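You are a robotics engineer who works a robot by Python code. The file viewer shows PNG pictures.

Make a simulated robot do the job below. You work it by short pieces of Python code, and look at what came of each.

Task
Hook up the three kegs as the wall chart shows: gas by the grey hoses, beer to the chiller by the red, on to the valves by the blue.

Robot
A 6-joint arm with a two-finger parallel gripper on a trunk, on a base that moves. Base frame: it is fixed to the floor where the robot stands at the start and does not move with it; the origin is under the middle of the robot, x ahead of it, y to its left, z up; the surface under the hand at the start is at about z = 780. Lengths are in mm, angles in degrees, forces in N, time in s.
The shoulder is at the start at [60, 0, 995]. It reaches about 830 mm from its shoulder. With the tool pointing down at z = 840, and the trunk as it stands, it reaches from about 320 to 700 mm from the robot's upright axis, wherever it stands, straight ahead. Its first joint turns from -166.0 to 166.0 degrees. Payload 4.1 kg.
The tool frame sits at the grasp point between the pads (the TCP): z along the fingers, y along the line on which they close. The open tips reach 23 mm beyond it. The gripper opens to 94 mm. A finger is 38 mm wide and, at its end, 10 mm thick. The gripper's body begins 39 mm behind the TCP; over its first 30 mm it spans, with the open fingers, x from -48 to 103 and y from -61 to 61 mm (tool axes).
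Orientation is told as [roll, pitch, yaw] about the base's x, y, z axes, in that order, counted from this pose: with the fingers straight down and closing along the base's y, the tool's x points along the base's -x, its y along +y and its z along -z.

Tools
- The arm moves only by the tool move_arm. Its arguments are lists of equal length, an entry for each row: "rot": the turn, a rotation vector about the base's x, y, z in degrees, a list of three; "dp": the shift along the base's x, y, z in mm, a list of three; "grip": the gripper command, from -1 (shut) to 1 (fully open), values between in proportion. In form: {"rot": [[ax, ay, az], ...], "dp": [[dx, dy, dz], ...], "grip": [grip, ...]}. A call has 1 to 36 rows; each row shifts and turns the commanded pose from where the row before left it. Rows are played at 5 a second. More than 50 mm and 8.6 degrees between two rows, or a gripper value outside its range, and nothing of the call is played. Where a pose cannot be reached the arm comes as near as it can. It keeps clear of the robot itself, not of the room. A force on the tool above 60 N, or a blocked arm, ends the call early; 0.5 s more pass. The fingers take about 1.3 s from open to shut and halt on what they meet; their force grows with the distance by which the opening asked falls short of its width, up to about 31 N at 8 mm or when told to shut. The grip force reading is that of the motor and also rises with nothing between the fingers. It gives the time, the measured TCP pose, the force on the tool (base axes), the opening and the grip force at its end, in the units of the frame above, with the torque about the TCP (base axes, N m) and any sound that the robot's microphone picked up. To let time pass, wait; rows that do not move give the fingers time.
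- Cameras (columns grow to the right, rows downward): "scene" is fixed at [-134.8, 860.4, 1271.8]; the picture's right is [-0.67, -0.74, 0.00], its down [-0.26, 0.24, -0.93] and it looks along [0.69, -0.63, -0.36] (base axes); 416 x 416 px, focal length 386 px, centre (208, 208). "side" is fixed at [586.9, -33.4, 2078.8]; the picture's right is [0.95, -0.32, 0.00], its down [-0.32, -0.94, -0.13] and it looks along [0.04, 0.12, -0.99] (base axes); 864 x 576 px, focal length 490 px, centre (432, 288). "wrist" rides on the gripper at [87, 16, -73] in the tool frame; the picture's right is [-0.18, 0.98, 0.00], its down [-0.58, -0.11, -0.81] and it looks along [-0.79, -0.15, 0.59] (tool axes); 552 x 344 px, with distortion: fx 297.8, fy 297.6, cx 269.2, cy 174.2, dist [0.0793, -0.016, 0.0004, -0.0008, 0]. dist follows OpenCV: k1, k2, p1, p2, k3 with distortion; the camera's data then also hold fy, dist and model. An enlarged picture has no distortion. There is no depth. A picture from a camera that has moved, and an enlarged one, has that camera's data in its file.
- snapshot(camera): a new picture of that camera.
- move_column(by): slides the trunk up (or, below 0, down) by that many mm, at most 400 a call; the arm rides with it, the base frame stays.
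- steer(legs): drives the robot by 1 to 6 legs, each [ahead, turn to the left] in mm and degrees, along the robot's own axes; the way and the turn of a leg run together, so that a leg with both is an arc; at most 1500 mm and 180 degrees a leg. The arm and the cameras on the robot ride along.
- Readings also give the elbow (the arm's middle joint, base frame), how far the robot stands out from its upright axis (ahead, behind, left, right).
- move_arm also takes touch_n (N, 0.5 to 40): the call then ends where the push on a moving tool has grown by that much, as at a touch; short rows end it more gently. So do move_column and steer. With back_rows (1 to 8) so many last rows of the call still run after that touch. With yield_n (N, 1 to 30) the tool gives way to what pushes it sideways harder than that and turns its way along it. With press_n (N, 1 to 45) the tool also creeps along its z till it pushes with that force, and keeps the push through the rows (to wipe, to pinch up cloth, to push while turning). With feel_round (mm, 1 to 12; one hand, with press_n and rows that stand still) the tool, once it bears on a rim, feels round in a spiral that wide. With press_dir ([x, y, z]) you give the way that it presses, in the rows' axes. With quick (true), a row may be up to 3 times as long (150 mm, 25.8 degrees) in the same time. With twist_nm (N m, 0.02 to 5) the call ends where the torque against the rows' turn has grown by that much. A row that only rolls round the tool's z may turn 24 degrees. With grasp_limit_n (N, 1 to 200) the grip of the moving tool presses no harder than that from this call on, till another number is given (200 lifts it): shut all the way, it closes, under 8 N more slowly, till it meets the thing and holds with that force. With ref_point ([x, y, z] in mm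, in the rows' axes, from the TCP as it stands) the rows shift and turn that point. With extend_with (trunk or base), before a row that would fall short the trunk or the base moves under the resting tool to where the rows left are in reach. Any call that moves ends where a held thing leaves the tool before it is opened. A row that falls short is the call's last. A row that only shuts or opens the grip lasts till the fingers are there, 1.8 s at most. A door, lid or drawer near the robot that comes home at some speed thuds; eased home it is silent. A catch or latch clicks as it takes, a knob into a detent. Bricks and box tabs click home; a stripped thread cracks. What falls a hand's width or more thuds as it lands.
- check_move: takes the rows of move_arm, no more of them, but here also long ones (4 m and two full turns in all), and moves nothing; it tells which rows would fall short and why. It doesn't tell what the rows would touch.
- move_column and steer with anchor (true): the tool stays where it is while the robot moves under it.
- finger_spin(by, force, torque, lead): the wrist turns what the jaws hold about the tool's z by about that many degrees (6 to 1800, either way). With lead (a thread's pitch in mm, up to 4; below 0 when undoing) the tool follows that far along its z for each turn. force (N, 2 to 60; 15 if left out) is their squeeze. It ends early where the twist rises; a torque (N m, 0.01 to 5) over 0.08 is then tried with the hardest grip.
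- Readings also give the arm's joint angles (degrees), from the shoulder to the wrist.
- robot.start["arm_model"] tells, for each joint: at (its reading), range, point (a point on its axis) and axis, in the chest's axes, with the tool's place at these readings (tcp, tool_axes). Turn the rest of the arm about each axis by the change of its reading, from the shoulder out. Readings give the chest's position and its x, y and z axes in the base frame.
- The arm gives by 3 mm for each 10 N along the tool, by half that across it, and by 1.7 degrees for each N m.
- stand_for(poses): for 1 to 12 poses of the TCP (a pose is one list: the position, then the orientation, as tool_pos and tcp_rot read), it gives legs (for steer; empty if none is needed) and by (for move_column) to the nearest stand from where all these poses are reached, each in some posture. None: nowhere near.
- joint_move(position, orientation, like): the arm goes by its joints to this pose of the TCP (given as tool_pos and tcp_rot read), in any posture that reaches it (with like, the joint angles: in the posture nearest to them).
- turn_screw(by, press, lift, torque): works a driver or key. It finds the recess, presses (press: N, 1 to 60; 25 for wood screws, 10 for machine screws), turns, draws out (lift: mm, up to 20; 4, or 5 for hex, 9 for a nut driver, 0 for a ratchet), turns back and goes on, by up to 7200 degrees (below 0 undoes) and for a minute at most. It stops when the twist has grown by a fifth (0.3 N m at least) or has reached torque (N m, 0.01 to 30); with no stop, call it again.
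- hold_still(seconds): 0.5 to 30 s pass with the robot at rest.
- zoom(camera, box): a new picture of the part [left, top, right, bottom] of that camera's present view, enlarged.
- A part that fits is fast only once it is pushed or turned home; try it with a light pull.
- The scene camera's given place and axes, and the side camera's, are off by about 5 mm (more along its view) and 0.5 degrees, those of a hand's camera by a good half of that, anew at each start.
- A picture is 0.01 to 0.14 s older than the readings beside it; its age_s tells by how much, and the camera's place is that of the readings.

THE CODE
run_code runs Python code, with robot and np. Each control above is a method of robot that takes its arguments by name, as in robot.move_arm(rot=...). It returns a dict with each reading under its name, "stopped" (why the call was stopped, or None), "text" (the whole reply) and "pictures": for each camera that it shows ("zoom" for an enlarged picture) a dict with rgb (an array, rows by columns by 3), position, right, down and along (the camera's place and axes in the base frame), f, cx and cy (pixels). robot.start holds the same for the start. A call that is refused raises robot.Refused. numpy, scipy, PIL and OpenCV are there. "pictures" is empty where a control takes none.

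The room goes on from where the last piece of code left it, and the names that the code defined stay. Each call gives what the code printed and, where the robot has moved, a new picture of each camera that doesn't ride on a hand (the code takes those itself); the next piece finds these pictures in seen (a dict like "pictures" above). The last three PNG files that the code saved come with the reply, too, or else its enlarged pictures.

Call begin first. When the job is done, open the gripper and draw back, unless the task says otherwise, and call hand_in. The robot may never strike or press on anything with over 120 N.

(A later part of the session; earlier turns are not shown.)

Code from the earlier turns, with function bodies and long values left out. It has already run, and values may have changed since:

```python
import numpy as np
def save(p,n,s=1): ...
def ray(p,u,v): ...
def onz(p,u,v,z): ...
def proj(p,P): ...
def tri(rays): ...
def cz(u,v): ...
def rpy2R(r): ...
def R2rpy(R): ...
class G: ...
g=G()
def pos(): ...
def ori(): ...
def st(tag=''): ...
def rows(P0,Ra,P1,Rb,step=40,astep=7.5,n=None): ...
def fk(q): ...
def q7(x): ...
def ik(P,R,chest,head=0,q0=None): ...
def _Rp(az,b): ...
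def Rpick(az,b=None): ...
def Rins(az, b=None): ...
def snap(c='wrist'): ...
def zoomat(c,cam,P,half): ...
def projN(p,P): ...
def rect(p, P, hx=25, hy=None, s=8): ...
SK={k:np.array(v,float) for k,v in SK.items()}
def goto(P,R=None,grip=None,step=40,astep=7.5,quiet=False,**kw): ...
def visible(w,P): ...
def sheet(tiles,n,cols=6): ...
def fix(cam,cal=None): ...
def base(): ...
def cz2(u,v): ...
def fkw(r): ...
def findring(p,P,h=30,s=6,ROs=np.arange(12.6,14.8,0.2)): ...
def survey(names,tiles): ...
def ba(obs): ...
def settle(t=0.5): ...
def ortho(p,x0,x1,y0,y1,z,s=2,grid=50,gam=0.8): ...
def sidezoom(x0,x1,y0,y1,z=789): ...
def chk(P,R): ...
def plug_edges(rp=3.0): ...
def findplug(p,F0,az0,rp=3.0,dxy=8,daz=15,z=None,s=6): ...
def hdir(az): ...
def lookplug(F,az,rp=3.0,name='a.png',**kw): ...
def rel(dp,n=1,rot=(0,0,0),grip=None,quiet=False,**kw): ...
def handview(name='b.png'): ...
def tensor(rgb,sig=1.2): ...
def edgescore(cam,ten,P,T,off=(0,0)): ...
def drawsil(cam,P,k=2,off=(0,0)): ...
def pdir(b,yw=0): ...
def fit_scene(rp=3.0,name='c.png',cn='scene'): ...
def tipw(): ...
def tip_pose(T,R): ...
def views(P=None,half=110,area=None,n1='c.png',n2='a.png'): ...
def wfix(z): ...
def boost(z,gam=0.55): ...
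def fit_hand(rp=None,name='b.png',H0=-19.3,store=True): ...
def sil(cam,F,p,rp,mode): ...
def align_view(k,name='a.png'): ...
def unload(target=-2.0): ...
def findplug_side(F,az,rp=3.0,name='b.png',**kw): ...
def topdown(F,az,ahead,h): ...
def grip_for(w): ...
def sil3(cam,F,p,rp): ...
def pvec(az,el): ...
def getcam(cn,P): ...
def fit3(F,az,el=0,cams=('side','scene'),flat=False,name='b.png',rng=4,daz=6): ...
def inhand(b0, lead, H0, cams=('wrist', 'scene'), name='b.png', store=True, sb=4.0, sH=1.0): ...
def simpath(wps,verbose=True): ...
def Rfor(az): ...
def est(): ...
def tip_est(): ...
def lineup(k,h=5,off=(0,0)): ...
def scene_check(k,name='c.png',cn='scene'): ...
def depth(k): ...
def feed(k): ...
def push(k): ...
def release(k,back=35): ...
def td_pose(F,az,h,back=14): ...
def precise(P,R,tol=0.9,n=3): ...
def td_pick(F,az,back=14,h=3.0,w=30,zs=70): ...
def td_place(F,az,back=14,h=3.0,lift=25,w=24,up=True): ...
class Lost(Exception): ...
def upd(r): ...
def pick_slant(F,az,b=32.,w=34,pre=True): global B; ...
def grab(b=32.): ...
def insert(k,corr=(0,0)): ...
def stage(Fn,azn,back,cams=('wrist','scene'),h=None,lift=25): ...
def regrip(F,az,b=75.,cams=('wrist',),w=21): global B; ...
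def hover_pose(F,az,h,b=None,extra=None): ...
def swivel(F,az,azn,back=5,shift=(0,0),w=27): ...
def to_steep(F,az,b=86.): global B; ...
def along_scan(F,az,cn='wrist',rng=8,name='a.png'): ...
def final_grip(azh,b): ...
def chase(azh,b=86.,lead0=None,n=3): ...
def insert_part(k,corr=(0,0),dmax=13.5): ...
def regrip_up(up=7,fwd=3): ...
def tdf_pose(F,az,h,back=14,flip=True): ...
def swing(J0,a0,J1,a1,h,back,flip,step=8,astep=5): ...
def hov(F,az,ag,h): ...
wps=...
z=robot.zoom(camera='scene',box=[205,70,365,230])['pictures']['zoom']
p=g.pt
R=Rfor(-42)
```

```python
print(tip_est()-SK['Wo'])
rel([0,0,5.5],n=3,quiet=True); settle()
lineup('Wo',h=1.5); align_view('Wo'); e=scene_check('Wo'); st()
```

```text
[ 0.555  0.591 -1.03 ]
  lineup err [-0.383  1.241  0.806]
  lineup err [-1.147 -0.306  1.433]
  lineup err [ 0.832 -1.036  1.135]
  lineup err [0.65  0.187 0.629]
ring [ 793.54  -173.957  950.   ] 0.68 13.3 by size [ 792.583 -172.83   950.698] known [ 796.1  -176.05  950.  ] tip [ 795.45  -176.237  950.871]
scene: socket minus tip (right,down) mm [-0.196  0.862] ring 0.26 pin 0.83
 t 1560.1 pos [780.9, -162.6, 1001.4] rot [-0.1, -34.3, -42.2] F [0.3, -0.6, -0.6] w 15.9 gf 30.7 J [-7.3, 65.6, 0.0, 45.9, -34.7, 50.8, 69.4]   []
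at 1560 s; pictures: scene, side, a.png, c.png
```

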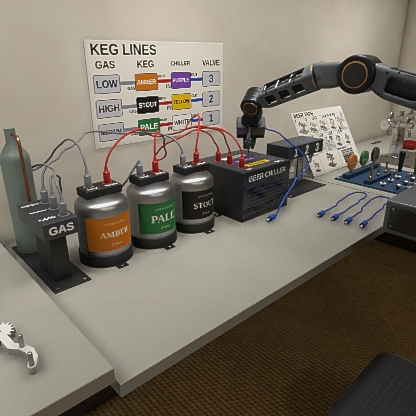

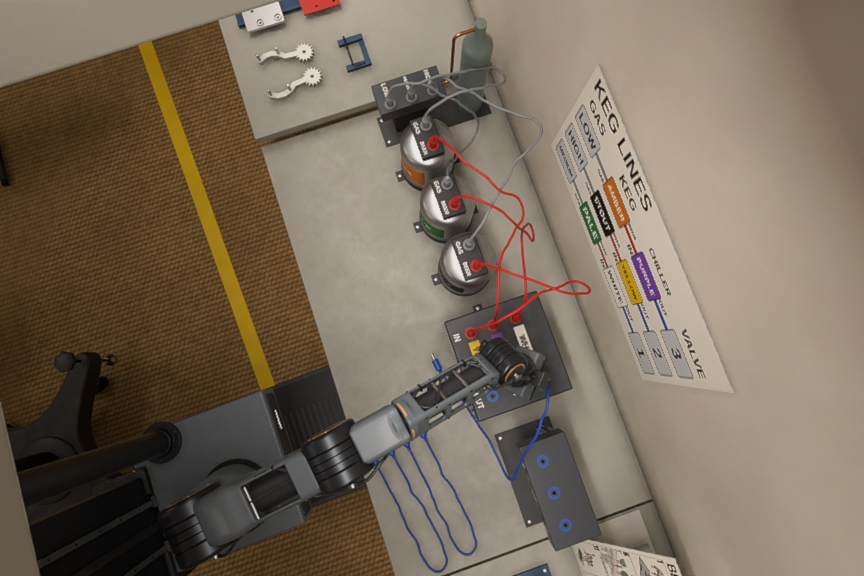

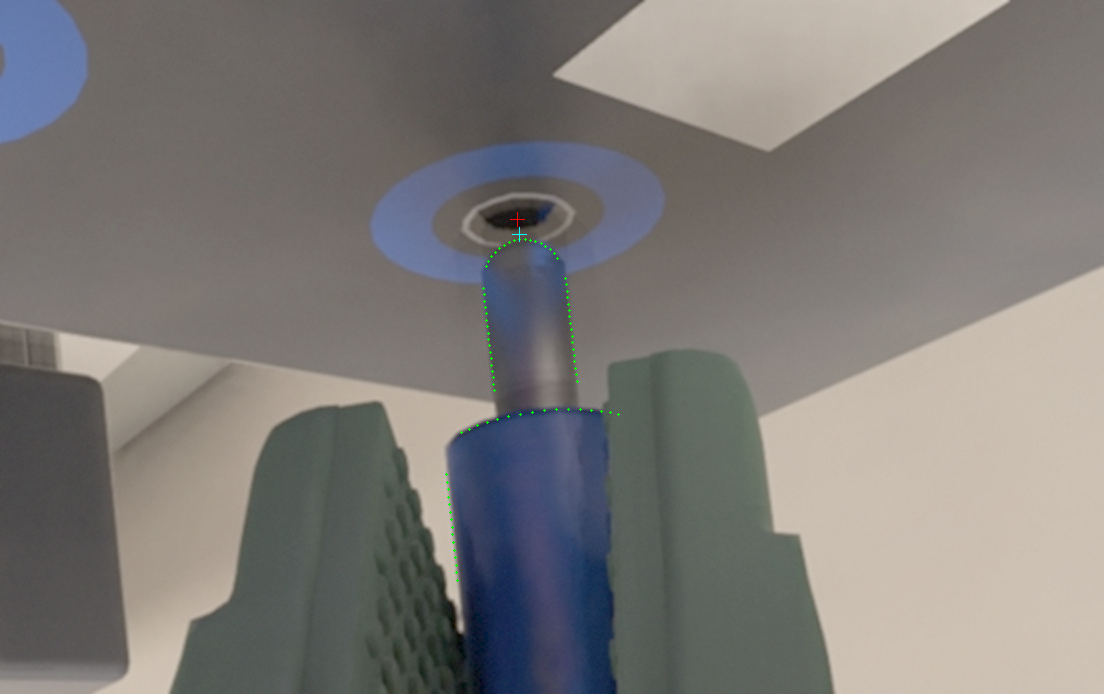

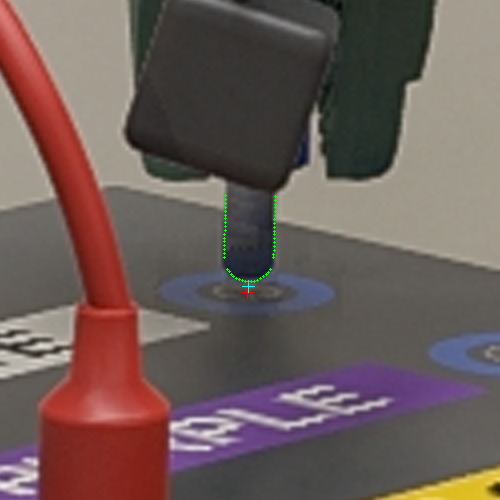

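```python
ok=insert('Wo',(-1.55,1.3))
save(boost(zoomat('wrist',snap(),SK['Wo']+[0,0,8],70))['rgb'],'b.png',1.2)
```

```text
entry 3.4 [-1.2, 0.5, 0.0]
   d 3.8 [-0.9, 0.5, -0.3];   d 6.6 [0.3, 0.2, 2.8];   d 6.9 [0.9, 0.8, 4.9];   d 8.7 [1.6, 0.9, 2.3];   d 11.6 [0.4, 2.8, 2.3];   d 12.1 [-1.3, 1.4, 6.5];   d 12.5 [-1.8, -0.3, 8.9];   d 13.7 [0.5, -1.4, 10.3];   d 13.9 [1.6, 0.3, 12.1];   d 14.4 [-1.6, 0.6, 12.3];   d 15.3 [-1.4, 0.6, 13.9];  !! heard: snap
   d 17.6 [0.6, 0.1, 11.0];   d 18.3 [0.4, -0.3, 11.1];   d 18.4 [-0.9, -1.3, 13.1];
snap True depth 18.4
at 1579 s; pictures: scene, side, b.png
```

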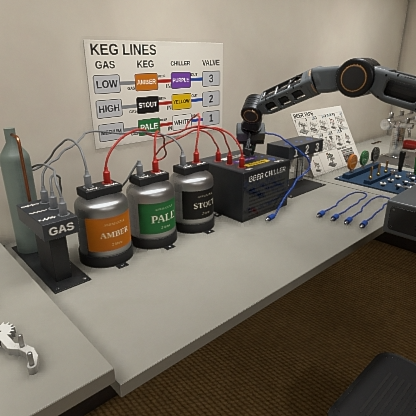

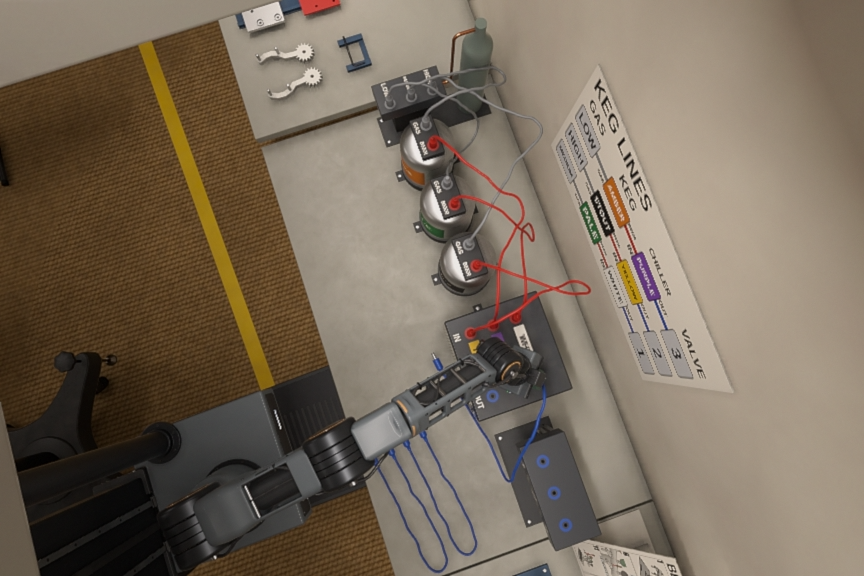

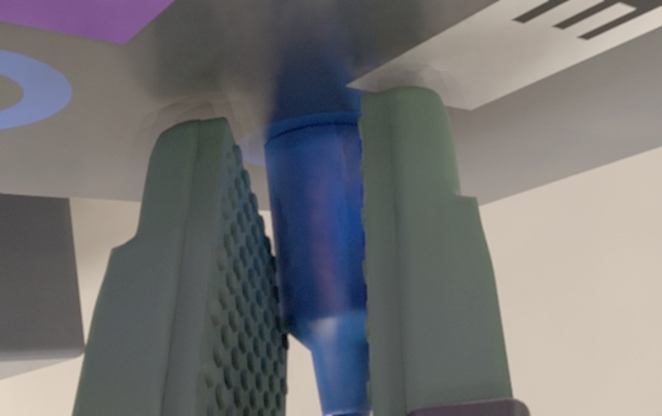

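```python
release('Wo',back=8)
wps=[([715,-165,1060],Rins(-25,30)),([600,-170,1120],Rins(-20,15)),([480,-330,1120],Rins(-30,3))]
print(simpath(wps))
r=goto(*wps[0],step=10,astep=3,quiet=True,touch_n=3)
for w in wps[1:]: goto(*w,step=20,astep=5,quiet=True)
settle(); st()
im=ortho(sidezoom(380,820,-460,60),380,820,-460,60,789,2.0,50); save(im,'a.png')
z=robot.zoom(camera='scene',box=[215,100,365,250])['pictures']['zoom']; save(z['rgb'],'b.png',2)
```

```text
pull [-0.5, 2.2, -5.2] tip [ 796.053 -174.909  931.093]
depth under pull 18.3
released t 1588.2 pos [765.2, -148.9, 1001.4] rot [0.0, -34.2, -42.3] F [-0.6, -0.1, 0.6] w 32.1 gf 0.1 J [-8.9, 61.6, 0.0, 53.6, -36.5, 48.7, 73.5]   []
  wp [ 715. -165. 1060.] q [ -5.066  42.422   0.     76.847 -25.741  37.445  49.238] maxstep 14 err 0.0 min|j6| 37
  wp [ 600. -170. 1120.] q [-2.959 22.583  0.    94.977 -8.26  49.046 29.445] maxstep 7 err 0.0 min|j6| 40
  wp [ 480. -330. 1120.] q [ 20.878  11.357   0.    109.666  -0.692  56.018  11.293] maxstep 5 err 0.0 min|j6| 50
True
 t 1596.5 pos [482.1, -330.2, 1121.8] rot [0.0, -3.0, -30.3] F [0.5, 0.6, -0.4] w 32.1 gf 0.0 J [20.7, 11.5, 0.0, 109.6, -0.7, 56.0, 11.5]   []
at 1596 s; pictures: scene, side, a.png, b.png
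```

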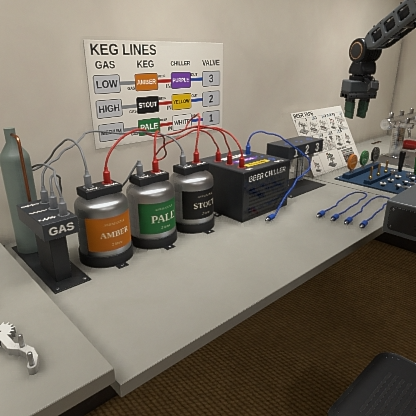

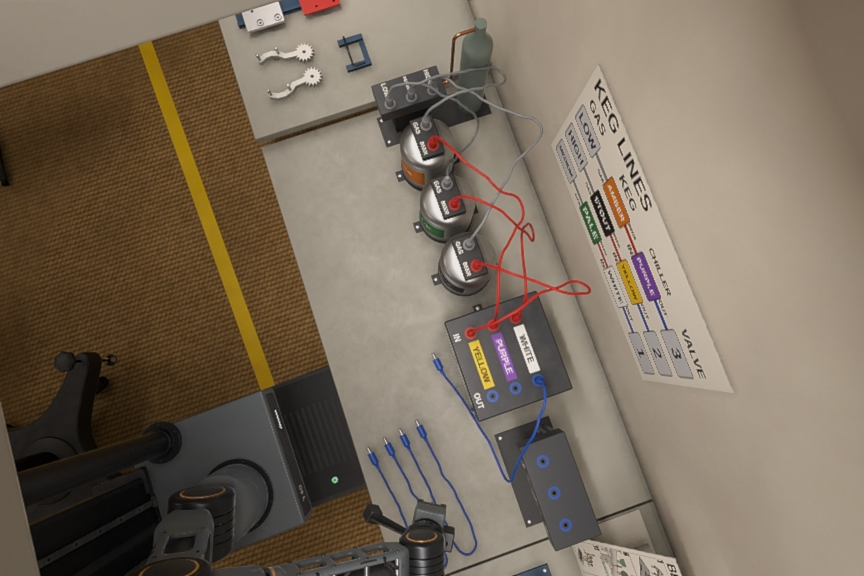

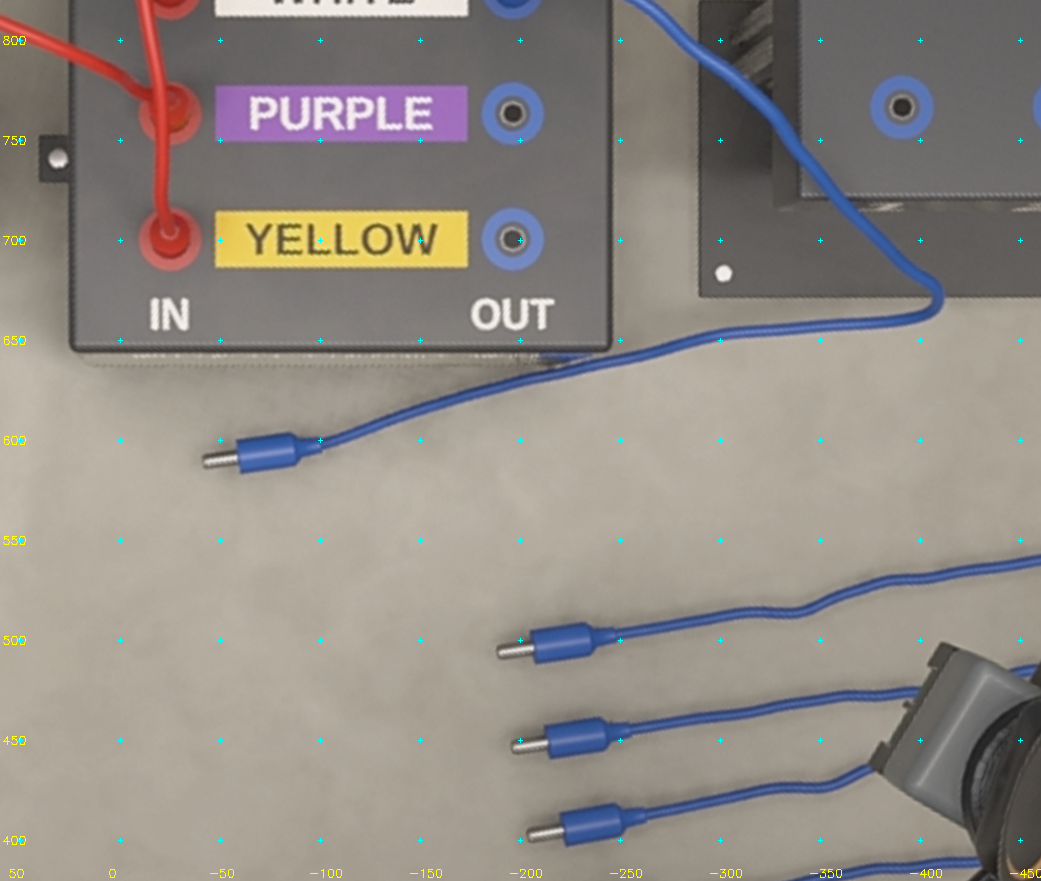

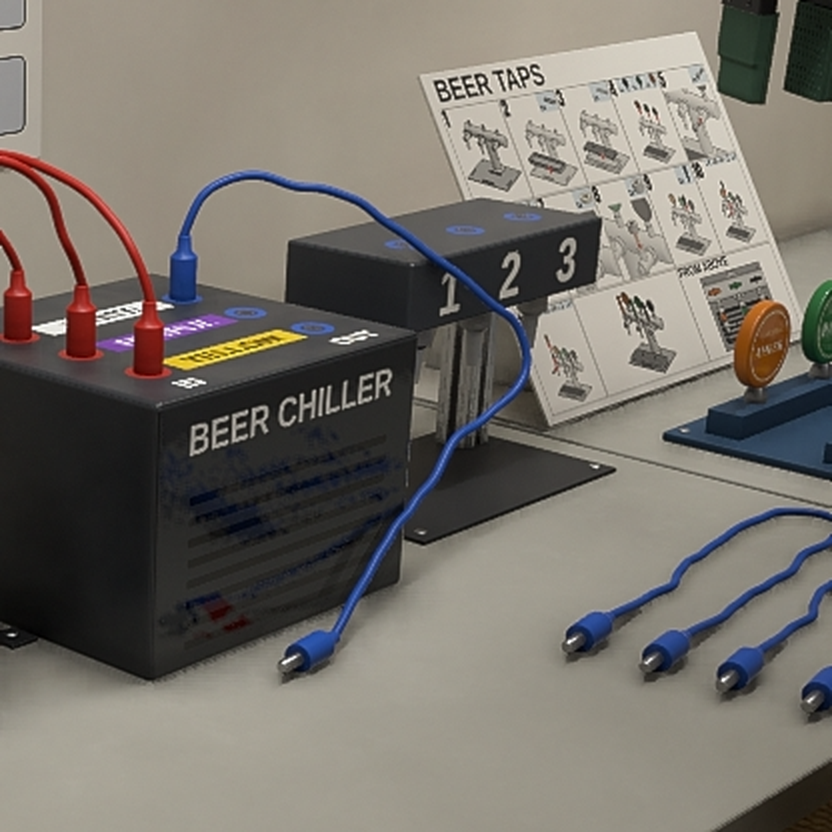

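```python
F,az,_=fit3([592,-59,789],99,cams=('side',),flat=True,rng=4,daz=5)
ag=97; Rt=Rpick(ag,90); P0=np.array([579,-76,803.])
print(simpath([([520,-120,1050],Rt),(P0+[-20,0,180],Rt),(P0,Rt)]))
goto([520,-120,1050],Rt,step=25,quiet=True,grip=grip_for(60))
goto(P0+[-20,0,170],Rt,step=20,quiet=True)
r=goto(P0+[-8,0,90],Rt,step=8,quiet=True,touch_n=2.5); assert not r['stopped']
r=goto(P0+[0,0,28],Rt,step=6,quiet=True,touch_n=2.5); settle(); st()
save(snap(),'a.png',1.5)
save(getcam('side',[610,-80,900])['rgb'],'c.png',1.2)
```

```text
fit3 [591.627 -58.375 789.   ] az 98.1 el 0.0 score 0.82
  wp [ 520. -120. 1050.] q [ -7.87   22.752   0.    106.946  -0.008  50.289  92.675] maxstep 12 err 0.0 min|j6| 50
  wp [559. -76. 983.] q [-12.236  36.916   0.     97.149  -0.009  45.923  97.041] maxstep 7 err 0.0 min|j6| 46
  wp [579. -76. 803.] q [-11.681  63.435   0.     84.882  -0.013  31.671  96.492] maxstep 7 err 0.0 min|j6| 32
True
 t 1607.4 pos [578.2, -77.2, 833.3] rot [-0.3, 0.4, -83.2] F [-0.5, 0.4, 0.2] w 60.1 gf 0.1 J [-11.7, 59.2, 0.0, 87.2, 0.7, 33.8, 95.9]   []
at 1607 s; pictures: scene, side, b.png, a.png, c.png
```

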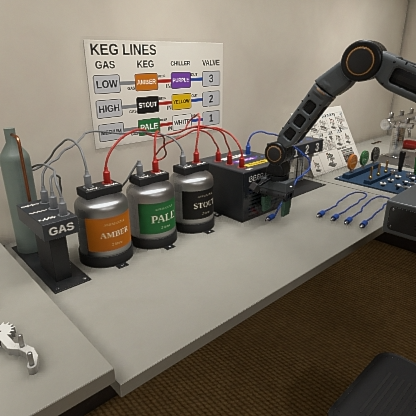

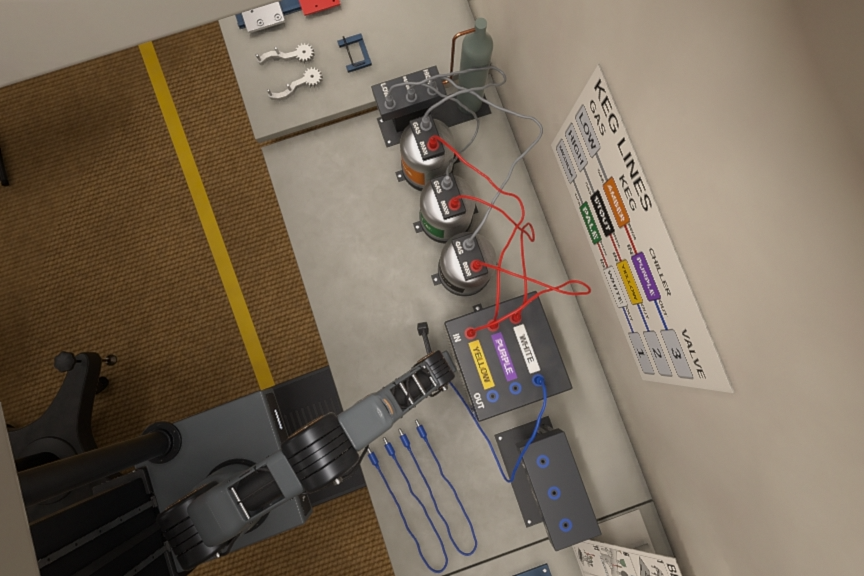

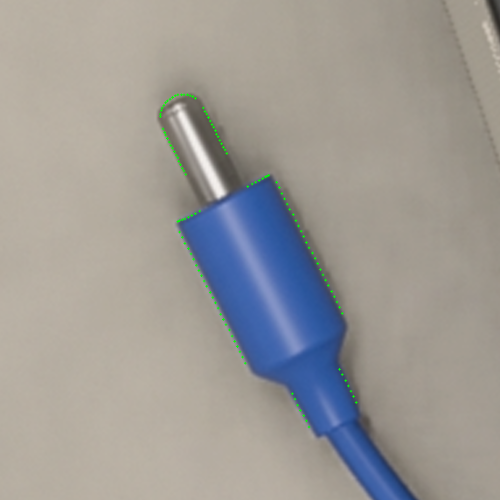

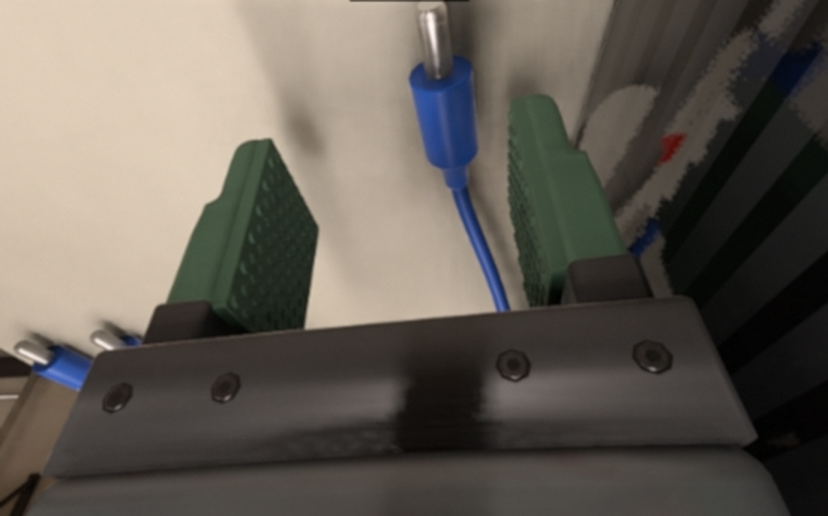

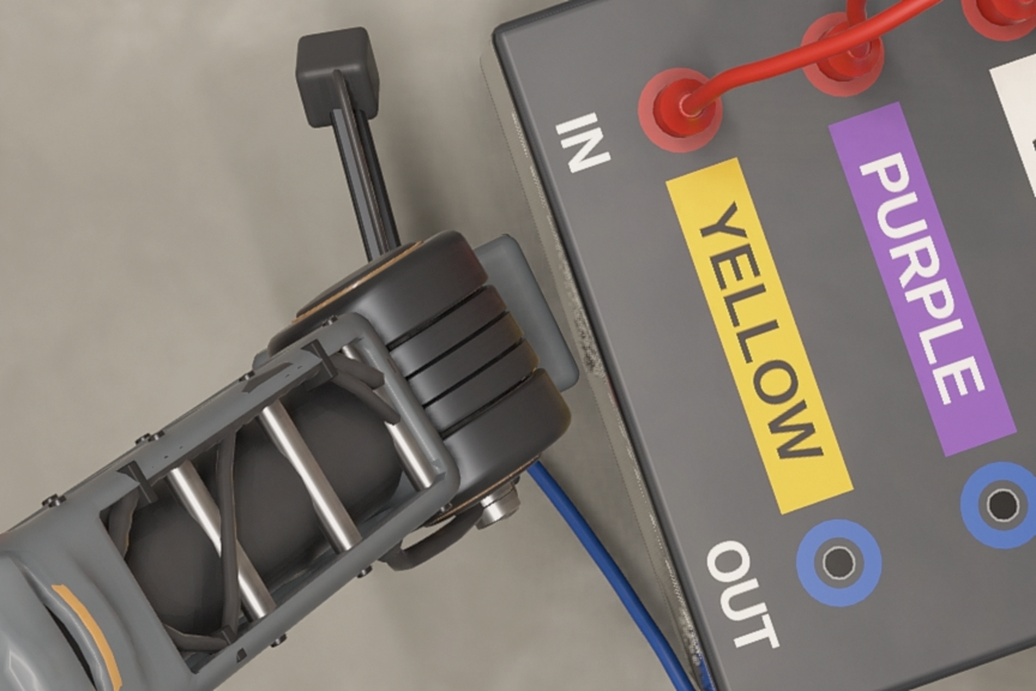

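```python
r=goto(P0+[0,0,1.5],Rt,step=3,quiet=True,touch_n=2.5); settle(); st()
assert pos()[2]<807
rel([0,0,0],grip=grip_for(40),quiet=True); settle(0.5)
rel([0,0,0],grip=grip_for(28),quiet=True); settle(0.5)
rel([0,0,0],grip=grip_for(22),quiet=True); settle(0.5); a=snap()
rel([-10,0,0],rot=(0,0,6),n=5,quiet=True); settle(1.0); b=snap()
save(np.hstack([a['rgb'],b['rgb']]),'b.png',1.3)
az=103
Fg=pos()+18*hdir(az); Fg[2]=789
F,_,_=fit3(Fg,az,0,cams=('wrist',),flat=True,rng=4,daz=6,name=None); F=along_scan(F,az,rng=10)
Fn=pos()+((F-pos())@hdir(az))*hdir(az); Fn[2]=789
to_steep(Fn,az); ok=chase(az); st()
if ok:
    final_grip(az,86.); st()
```

```text
t 1610.4 pos [578.9, -74.6, 802.3] rot [0.1, 0.0, -82.7] F [-0.5, 0.2, -0.4] w 60.1 gf 0.0 J [-11.9, 63.6, 0.0, 84.6, 0.0, 31.8, 96.3]   []
fit3 [568.452 -62.065 789.   ] az 101.9 el 0.0 score 0.6
along scan -0.2 0.55
fit3 [568.82  -64.873 789.   ] az 102.3 el 0.0 score 0.67
along scan -0.0 0.57
chase -2.5
fit3 [569.68  -64.713 789.   ] az 102.2 el 0.0 score 0.66
along scan -0.2 0.58
chase -0.1
 t 1620.6 pos [573.1, -87.2, 806.9] rot [-0.3, 3.7, -77.1] F [-0.1, -0.2, 0.0] w 22.2 gf 0.2 J [-9.3, 62.3, 0.0, 87.0, 7.1, 31.3, 81.9]   []
rel t 1622.1 pos [573.5, -88.3, 804.2] rot [-0.3, 3.7, -77.1] F [-0.7, 0.1, 1.3] w 22.2 gf 0.0 J [-9.4, 62.6, 0.0, 86.9, 7.1, 31.1, 81.9] STOP stopped in row 5: the force on the tool changed by as much as was asked; the commanded pose now lies on the row's line, as far along as the tool got []
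fit3 [570.231 -64.813 789.   ] az 102.2 el 0.0 score 0.67
along scan 0.0 0.58
along -0.0 z 804.5
closed t 1624.0 pos [573.6, -88.3, 804.2] rot [-0.3, 3.7, -77.1] F [0.0, 0.3, 0.5] w 16.5 gf 30.9 J [-9.4, 62.6, 0.0, 86.9, 7.1, 31.1, 81.9]   []
w 16.5
 t 1629.7 pos [572.9, -87.9, 839.1] rot [-0.3, 3.7, -77.0] F [-0.2, 0.5, 0.3] w 16.5 gf 31.1 J [-9.3, 57.4, 0.0, 89.7, 6.6, 33.6, 82.3]   []
at 1630 s; pictures: scene, side, b.png, a.png, c.png
```

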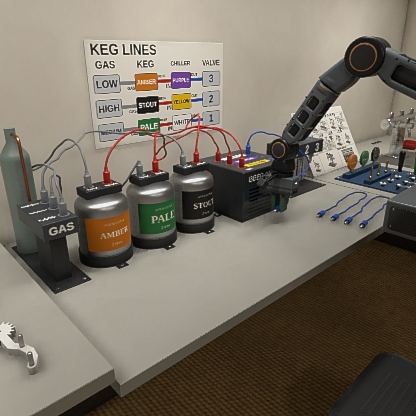

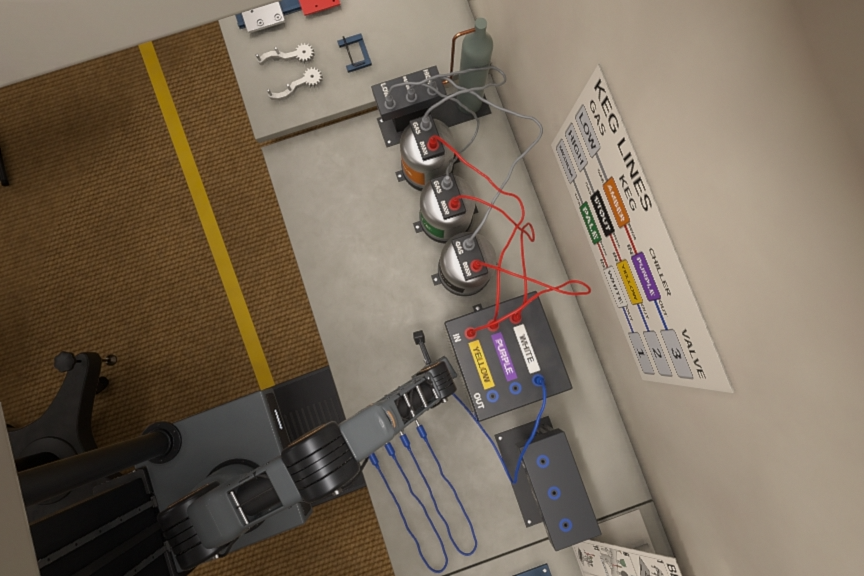

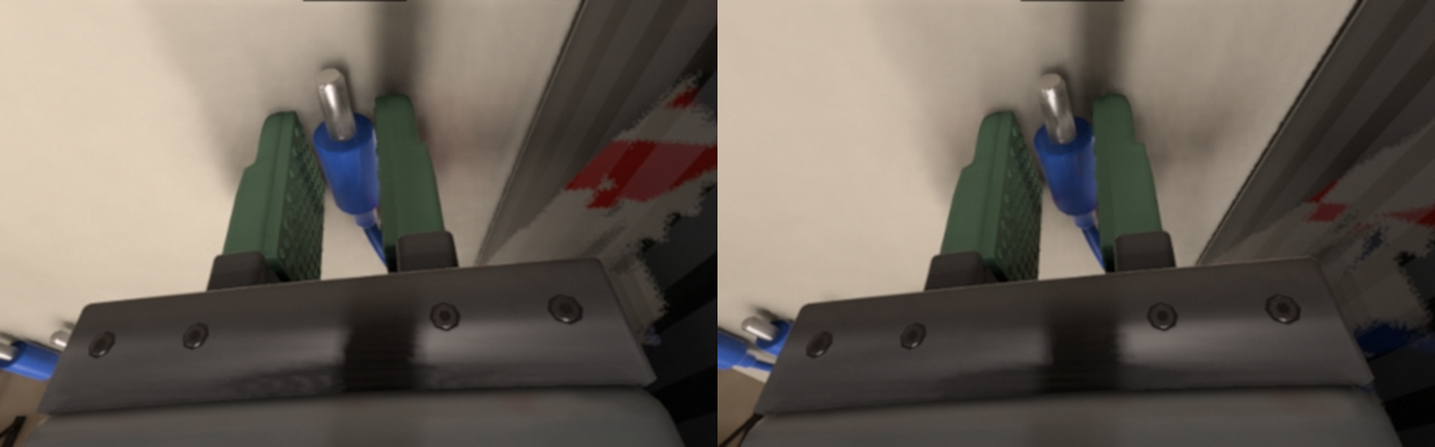

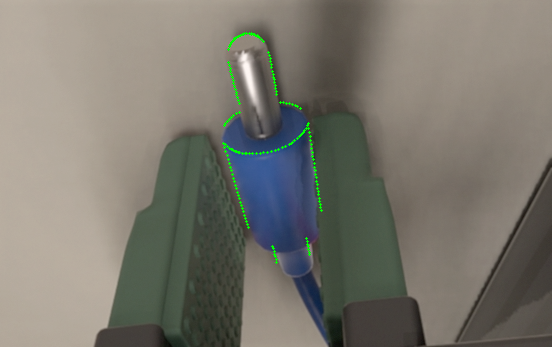

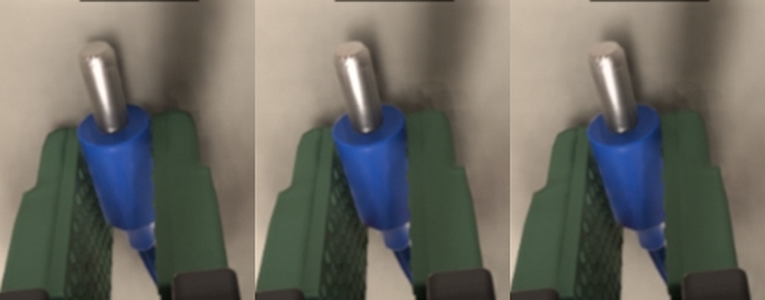

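```python
g.pt=pdir(86); g.Ft=23.8*pdir(86)-15.3*np.array([np.cos(np.radians(86)),0,-np.sin(np.radians(86))])
R=Rfor(10)
wps=[([550,-90,1060],Rpick(103,86)),([570,-100,1200],Rins(-25,15)),([630,-140,1290],Rins(20,35)),([720,-230,1300],Rins(25,60)),tip_pose(SK['V1']+[0,10,200],R),tip_pose(SK['V1']+[0,0,25],R),tip_pose(SK['V1']+[0,0,-19],R)]
print(simpath(wps))
r=goto(*wps[0],step=12,touch_n=2.5,quiet=True); assert not r['stopped']
r=goto(*wps[1],step=15,astep=5,quiet=True); settle()
save(snap('side'),'a.png',1.5)
r=goto(*wps[2],step=12,astep=4,quiet=True); settle(); st()
```

```text
wp [ 550.  -90. 1060.] q [-9.343 27.355  0.    97.822  4.873 55.037 85.341] maxstep 7 err 0.0 min|j6| 36
  wp [ 570. -100. 1200.] q [-12.596  15.713   0.     90.646 -10.694  62.345  43.432] maxstep 7 err 0.0 min|j6| 57
  wp [ 630. -140. 1290.] q [ -0.583  13.152   0.     83.176  12.962  50.667 -22.884] maxstep 13 err 0.0 min|j6| 51
  wp [ 720. -230. 1300.] q [ 13.482  24.707   0.     74.868  53.887  39.811 -66.908] maxstep 16 err 0.0 min|j6| 40
  wp [ 725.932 -333.657 1212.1  ] q [  22.117   31.814    0.      92.914  130.721   41.626 -141.376] maxstep 29 err 0.0 min|j6| 33
  wp [ 725.932 -343.657 1037.1  ] q [  23.2     52.568    0.      91.61   141.343   56.298 -158.518] maxstep 6 err 0.0 min|j6| 46
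  wp [ 725.932 -343.657  993.1  ] q [  23.201   58.849    0.      88.868  142.72    59.089 -161.094] maxstep 3 err 0.0 min|j6| 58
True
 t 1646.1 pos [629.2, -140.1, 1289.7] rot [0.3, -35.1, 19.9] F [0.6, 0.0, 0.6] w 16.5 gf 30.8 J [-0.7, 13.2, 0.0, 83.4, 13.3, 50.5, -23.0]   []
at 1646 s; pictures: scene, side, a.png
```

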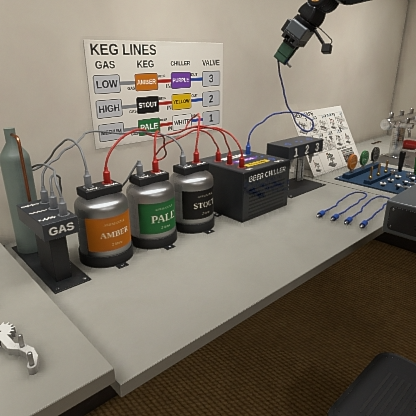

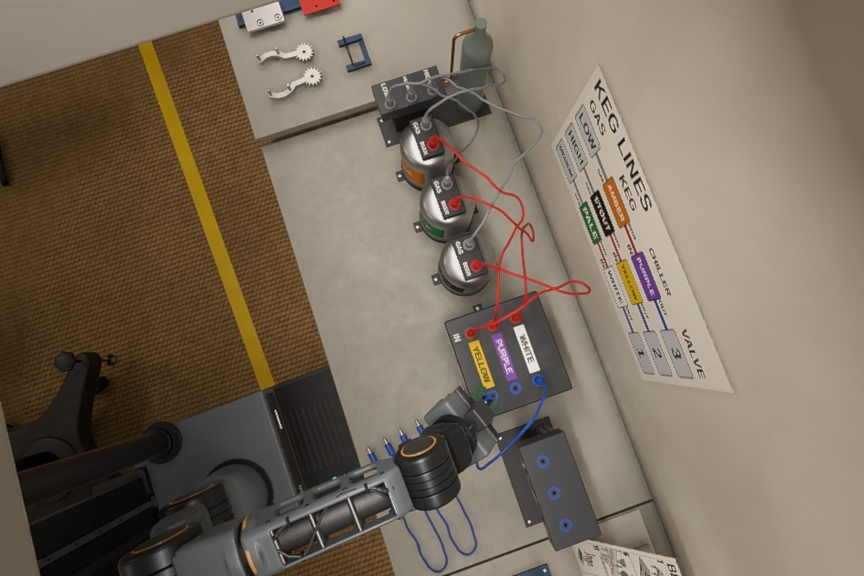

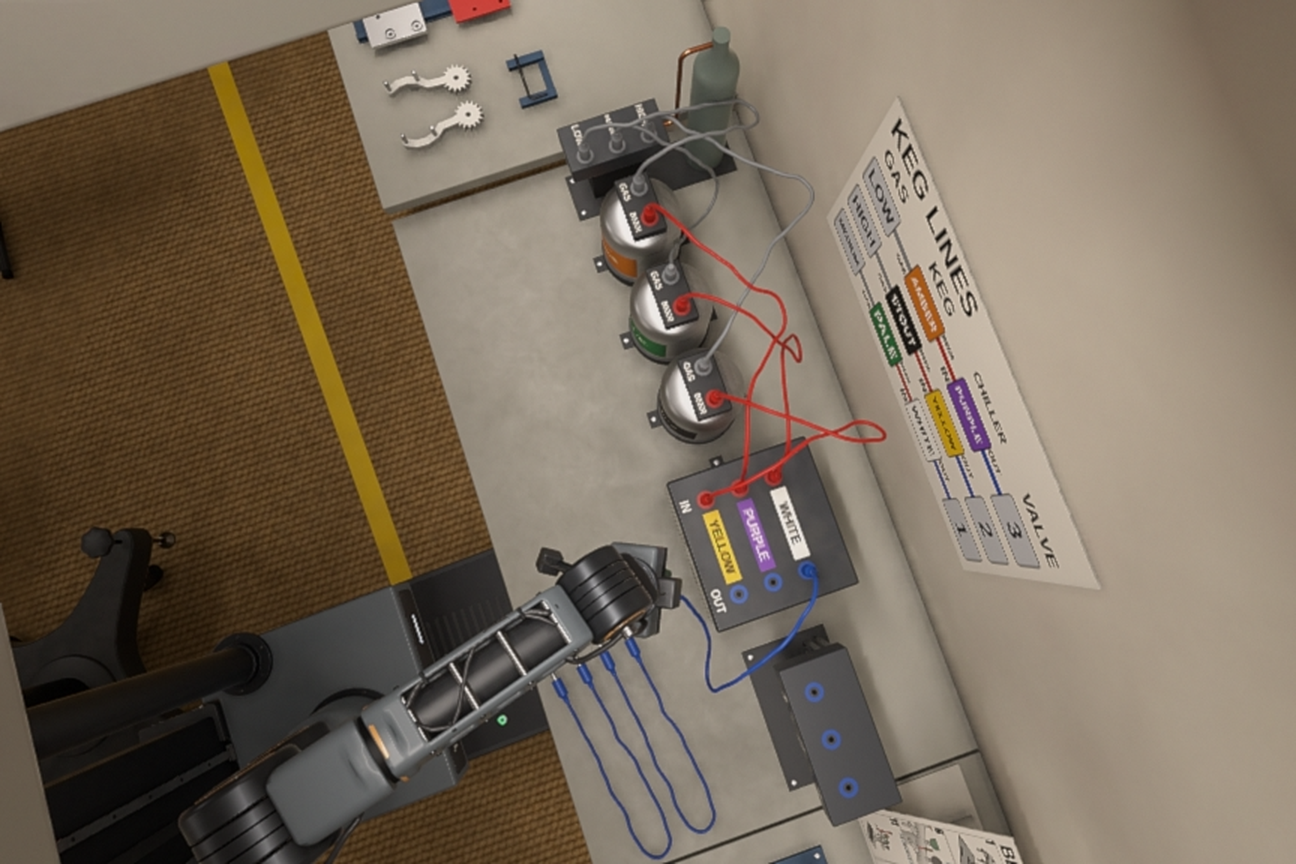

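```python
wps=[([680,-330,1310],Rins(10,50)),([740,-470,1270],Rins(15,65)),([820,-440,1240],Rins(20,75))]
print(simpath(wps))
r=goto(*wps[0],step=12,astep=4,quiet=True)
r=goto(*wps[1],step=10,astep=3,quiet=True,touch_n=2.5); settle(); st()
save(snap('side')['rgb'][250:,350:750],'a.png',2)
r=goto(*wps[2],step=10,astep=3,quiet=True,touch_n=2.5); settle(); st()
save(snap('side')['rgb'][250:,350:750],'b.png',2)
z=robot.zoom(camera='scene',box=[205,20,395,210])['pictures']['zoom']; save(z['rgb'],'c.png',2)
```

```text
wp [ 680. -330. 1310.] q [ 21.144  20.905   0.     74.433  33.009  43.543 -45.086] maxstep 6 err 0.0 min|j6| 44
  wp [ 740. -470. 1270.] q [ 34.529  46.151   0.     47.558  60.32   50.516 -73.068] maxstep 13 err 0.0 min|j6| 44
  wp [ 820. -440. 1240.] q [ 29.814  70.785   0.     12.753  65.52   50.938 -69.326] maxstep 22 err 7.6 min|j6| 51
False
 t 1657.2 pos [735.6, -468.4, 1272.7] rot [0.5, -65.1, 14.4] F [-0.1, 0.2, -0.3] w 16.5 gf 31.2 J [34.5, 45.1, 0.0, 49.3, 61.0, 50.3, -73.7]   []
  !! out of reach, approached as far as the arm can: row 9 (row 9: the arm is stretched; short by 10.0 mm and 1.0 degrees)
 t 1661.5 pos [803.8, -446.5, 1245.1] rot [1.0, -73.1, 17.9] F [-0.8, 0.4, -0.2] w 16.5 gf 30.7 J [30.6, 68.6, 0.0, 15.0, 63.0, 52.7, -67.5]   []
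at 1662 s; pictures: scene, side, a.png, b.png, c.png
```

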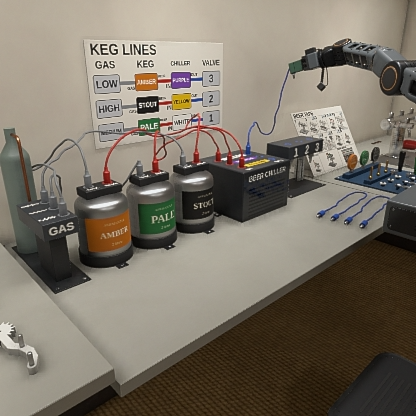

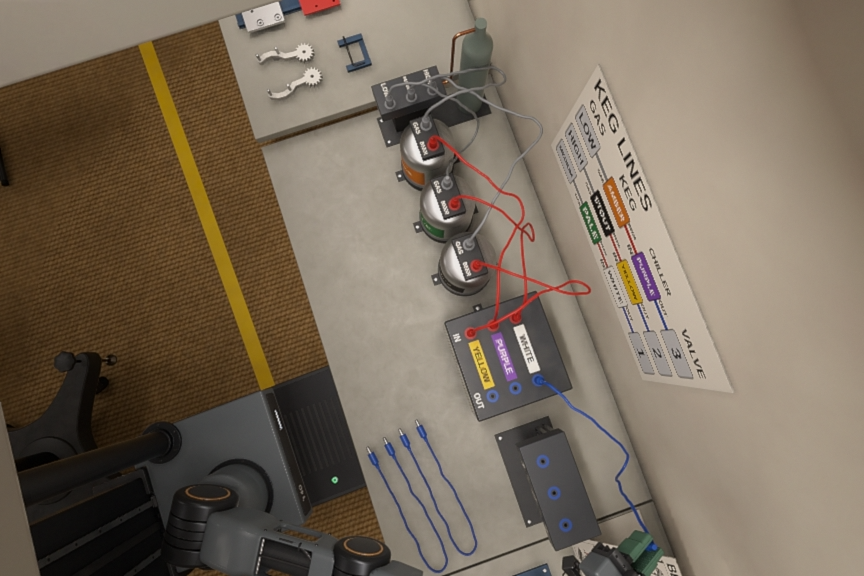

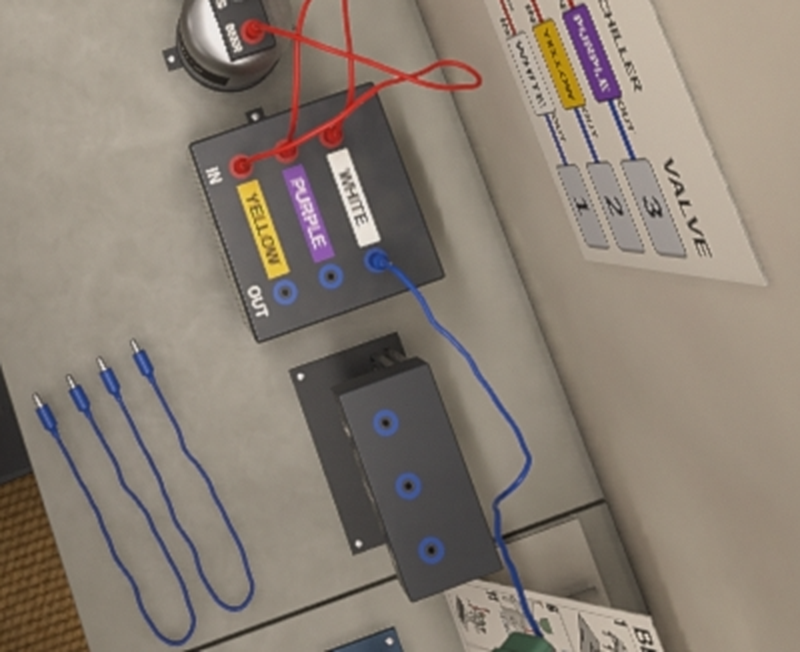

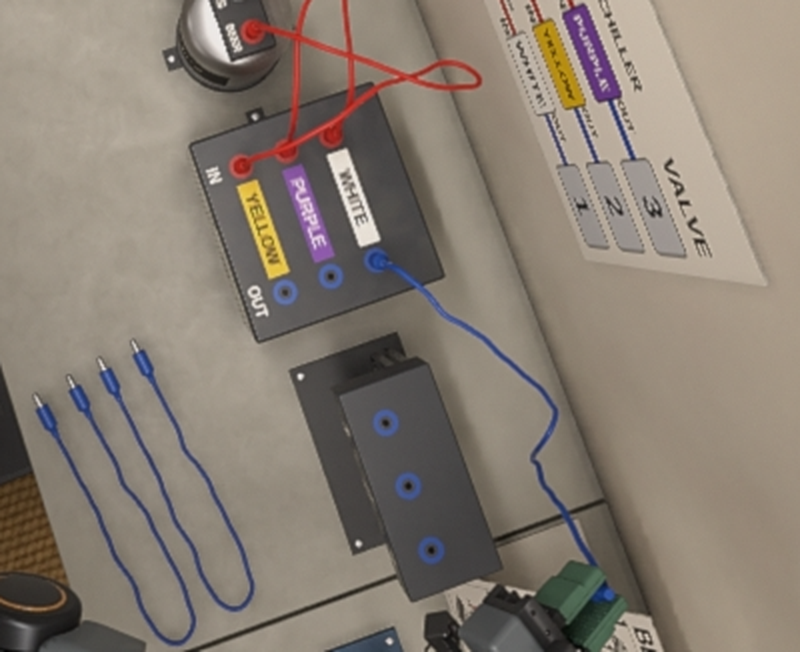

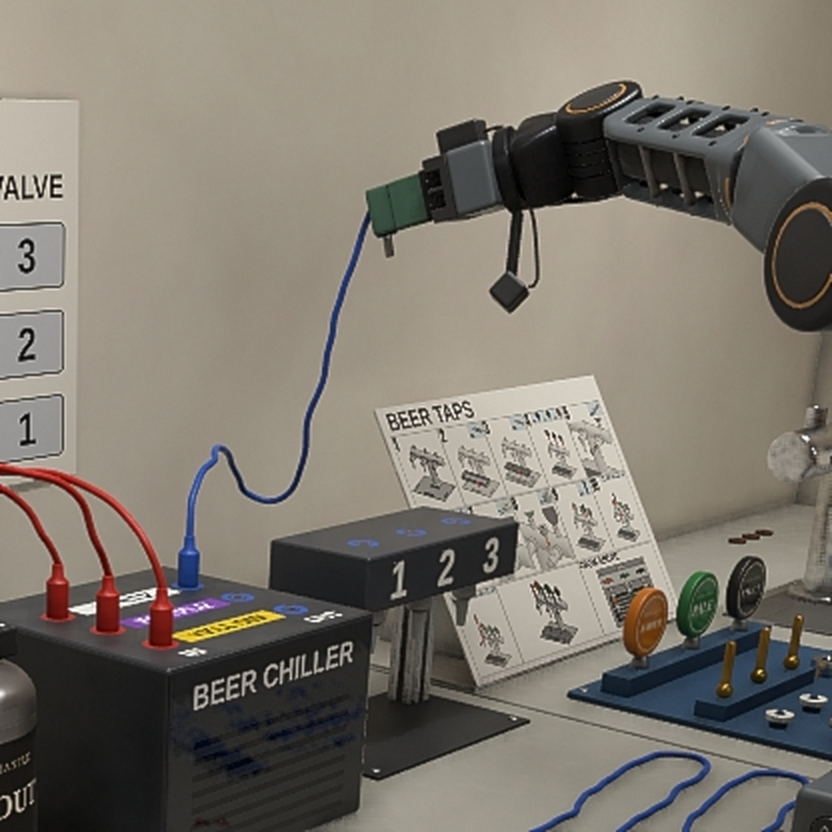

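```python
wps=[([790,-390,1160],Rins(18,82)),([770,-350,1100],Rins(12,86)),tip_pose(SK['V1']+[0,0,45],R)]
print(simpath(wps))
for w in wps:
    r=goto(*w,step=10,astep=3,quiet=True,touch_n=3); assert not r['stopped']
settle(); st()
x=inhand(86,23.8,-15.3)
p=g.pt; print('margin',g.Ft@p-(19*p[0]+23*p[2]))
z=robot.zoom(camera='scene',box=[225,70,385,230])['pictures']['zoom']; save(z['rgb'],'c.png',2)
```

```text
wp [ 790. -390. 1160.] q [  26.988   52.903    0.      63.098  105.784   44.764 -119.162] maxstep 35 err 0.0 min|j6| 44
  wp [ 770. -350. 1100.] q [  22.666   51.249    0.      80.066  132.781   47.516 -146.47 ] maxstep 15 err 0.0 min|j6| 45
  wp [ 725.932 -343.657 1057.1  ] q [  23.19    49.843    0.      92.508  140.567   54.875 -157.129] maxstep 7 err 0.0 min|j6| 51
True
 t 1673.1 pos [726.4, -341.8, 1055.1] rot [-0.3, -85.9, 10.3] F [0.0, 0.1, -0.4] w 16.5 gf 31.2 J [22.8, 50.1, 0.0, 92.4, 141.0, 54.8, -157.4]   []
inhand [23.74, -0.2, -15.02, 86.76, -0.15, -0.83, -0.92] 0.71 tip_t [40.918 -0.296 17.437]
margin 3.269490579690725
at 1673 s; pictures: scene, side, b.png, c.png
```

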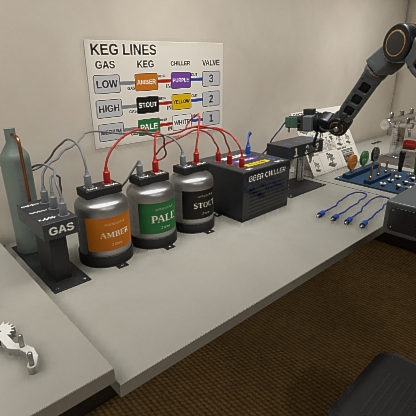

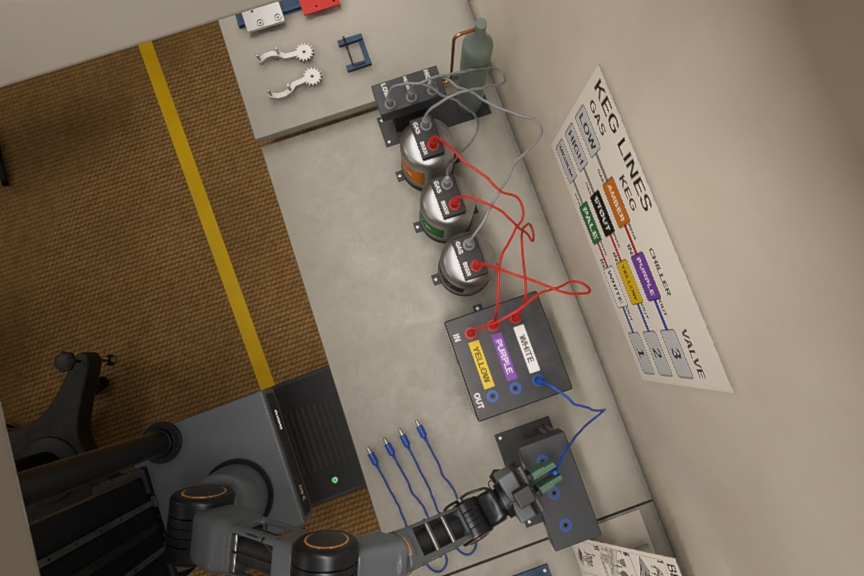

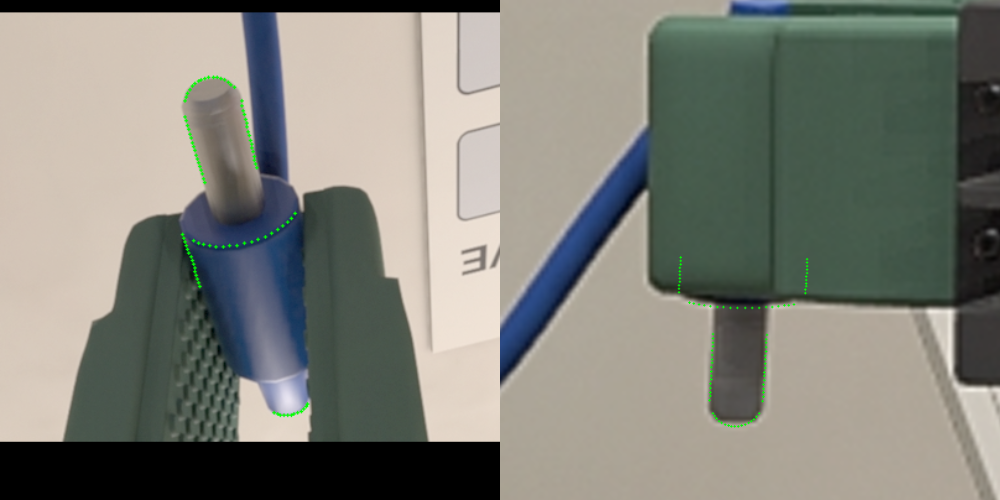

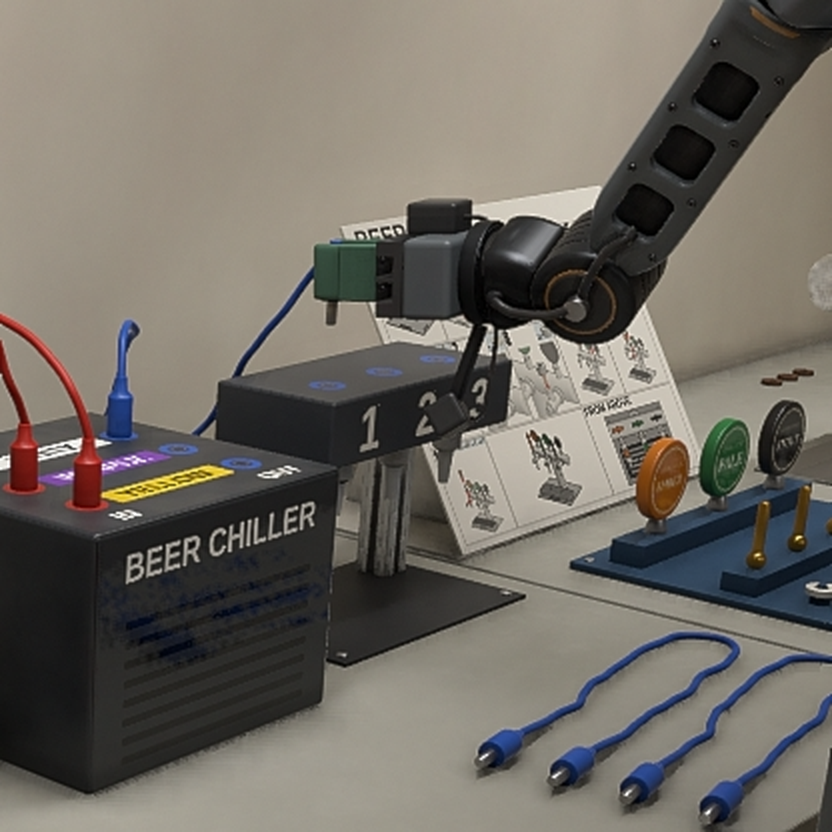

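```python
R=Rfor(9)
r=goto(*tip_pose(SK['V1']+[0,0,12],R),step=6,astep=2,touch_n=3,quiet=True); settle()
lineup('V1',h=3); e=scene_check('V1'); st()
save(getcam('side',SK['V1']+[0,0,10])['rgb'],'a.png',1.2)
```

```text
lineup err [-0.52  -0.011 -9.589]
  lineup err [1.33  0.758 1.346]
  lineup err [-0.37   0.661 -0.188]
  lineup err [-0.37   0.614 -0.135]
scene: socket minus tip (right,down) mm [0.792 1.573] ring 0.4 pin 0.84
 t 1679.3 pos [726.3, -341.9, 1015.1] rot [4.6, -87.0, 4.1] F [-0.2, 0.2, -0.7] w 16.5 gf 30.7 J [22.5, 55.9, 0.0, 90.6, 144.5, 58.5, -161.0]   []
at 1679 s; pictures: scene, side, c.png, a.png
```

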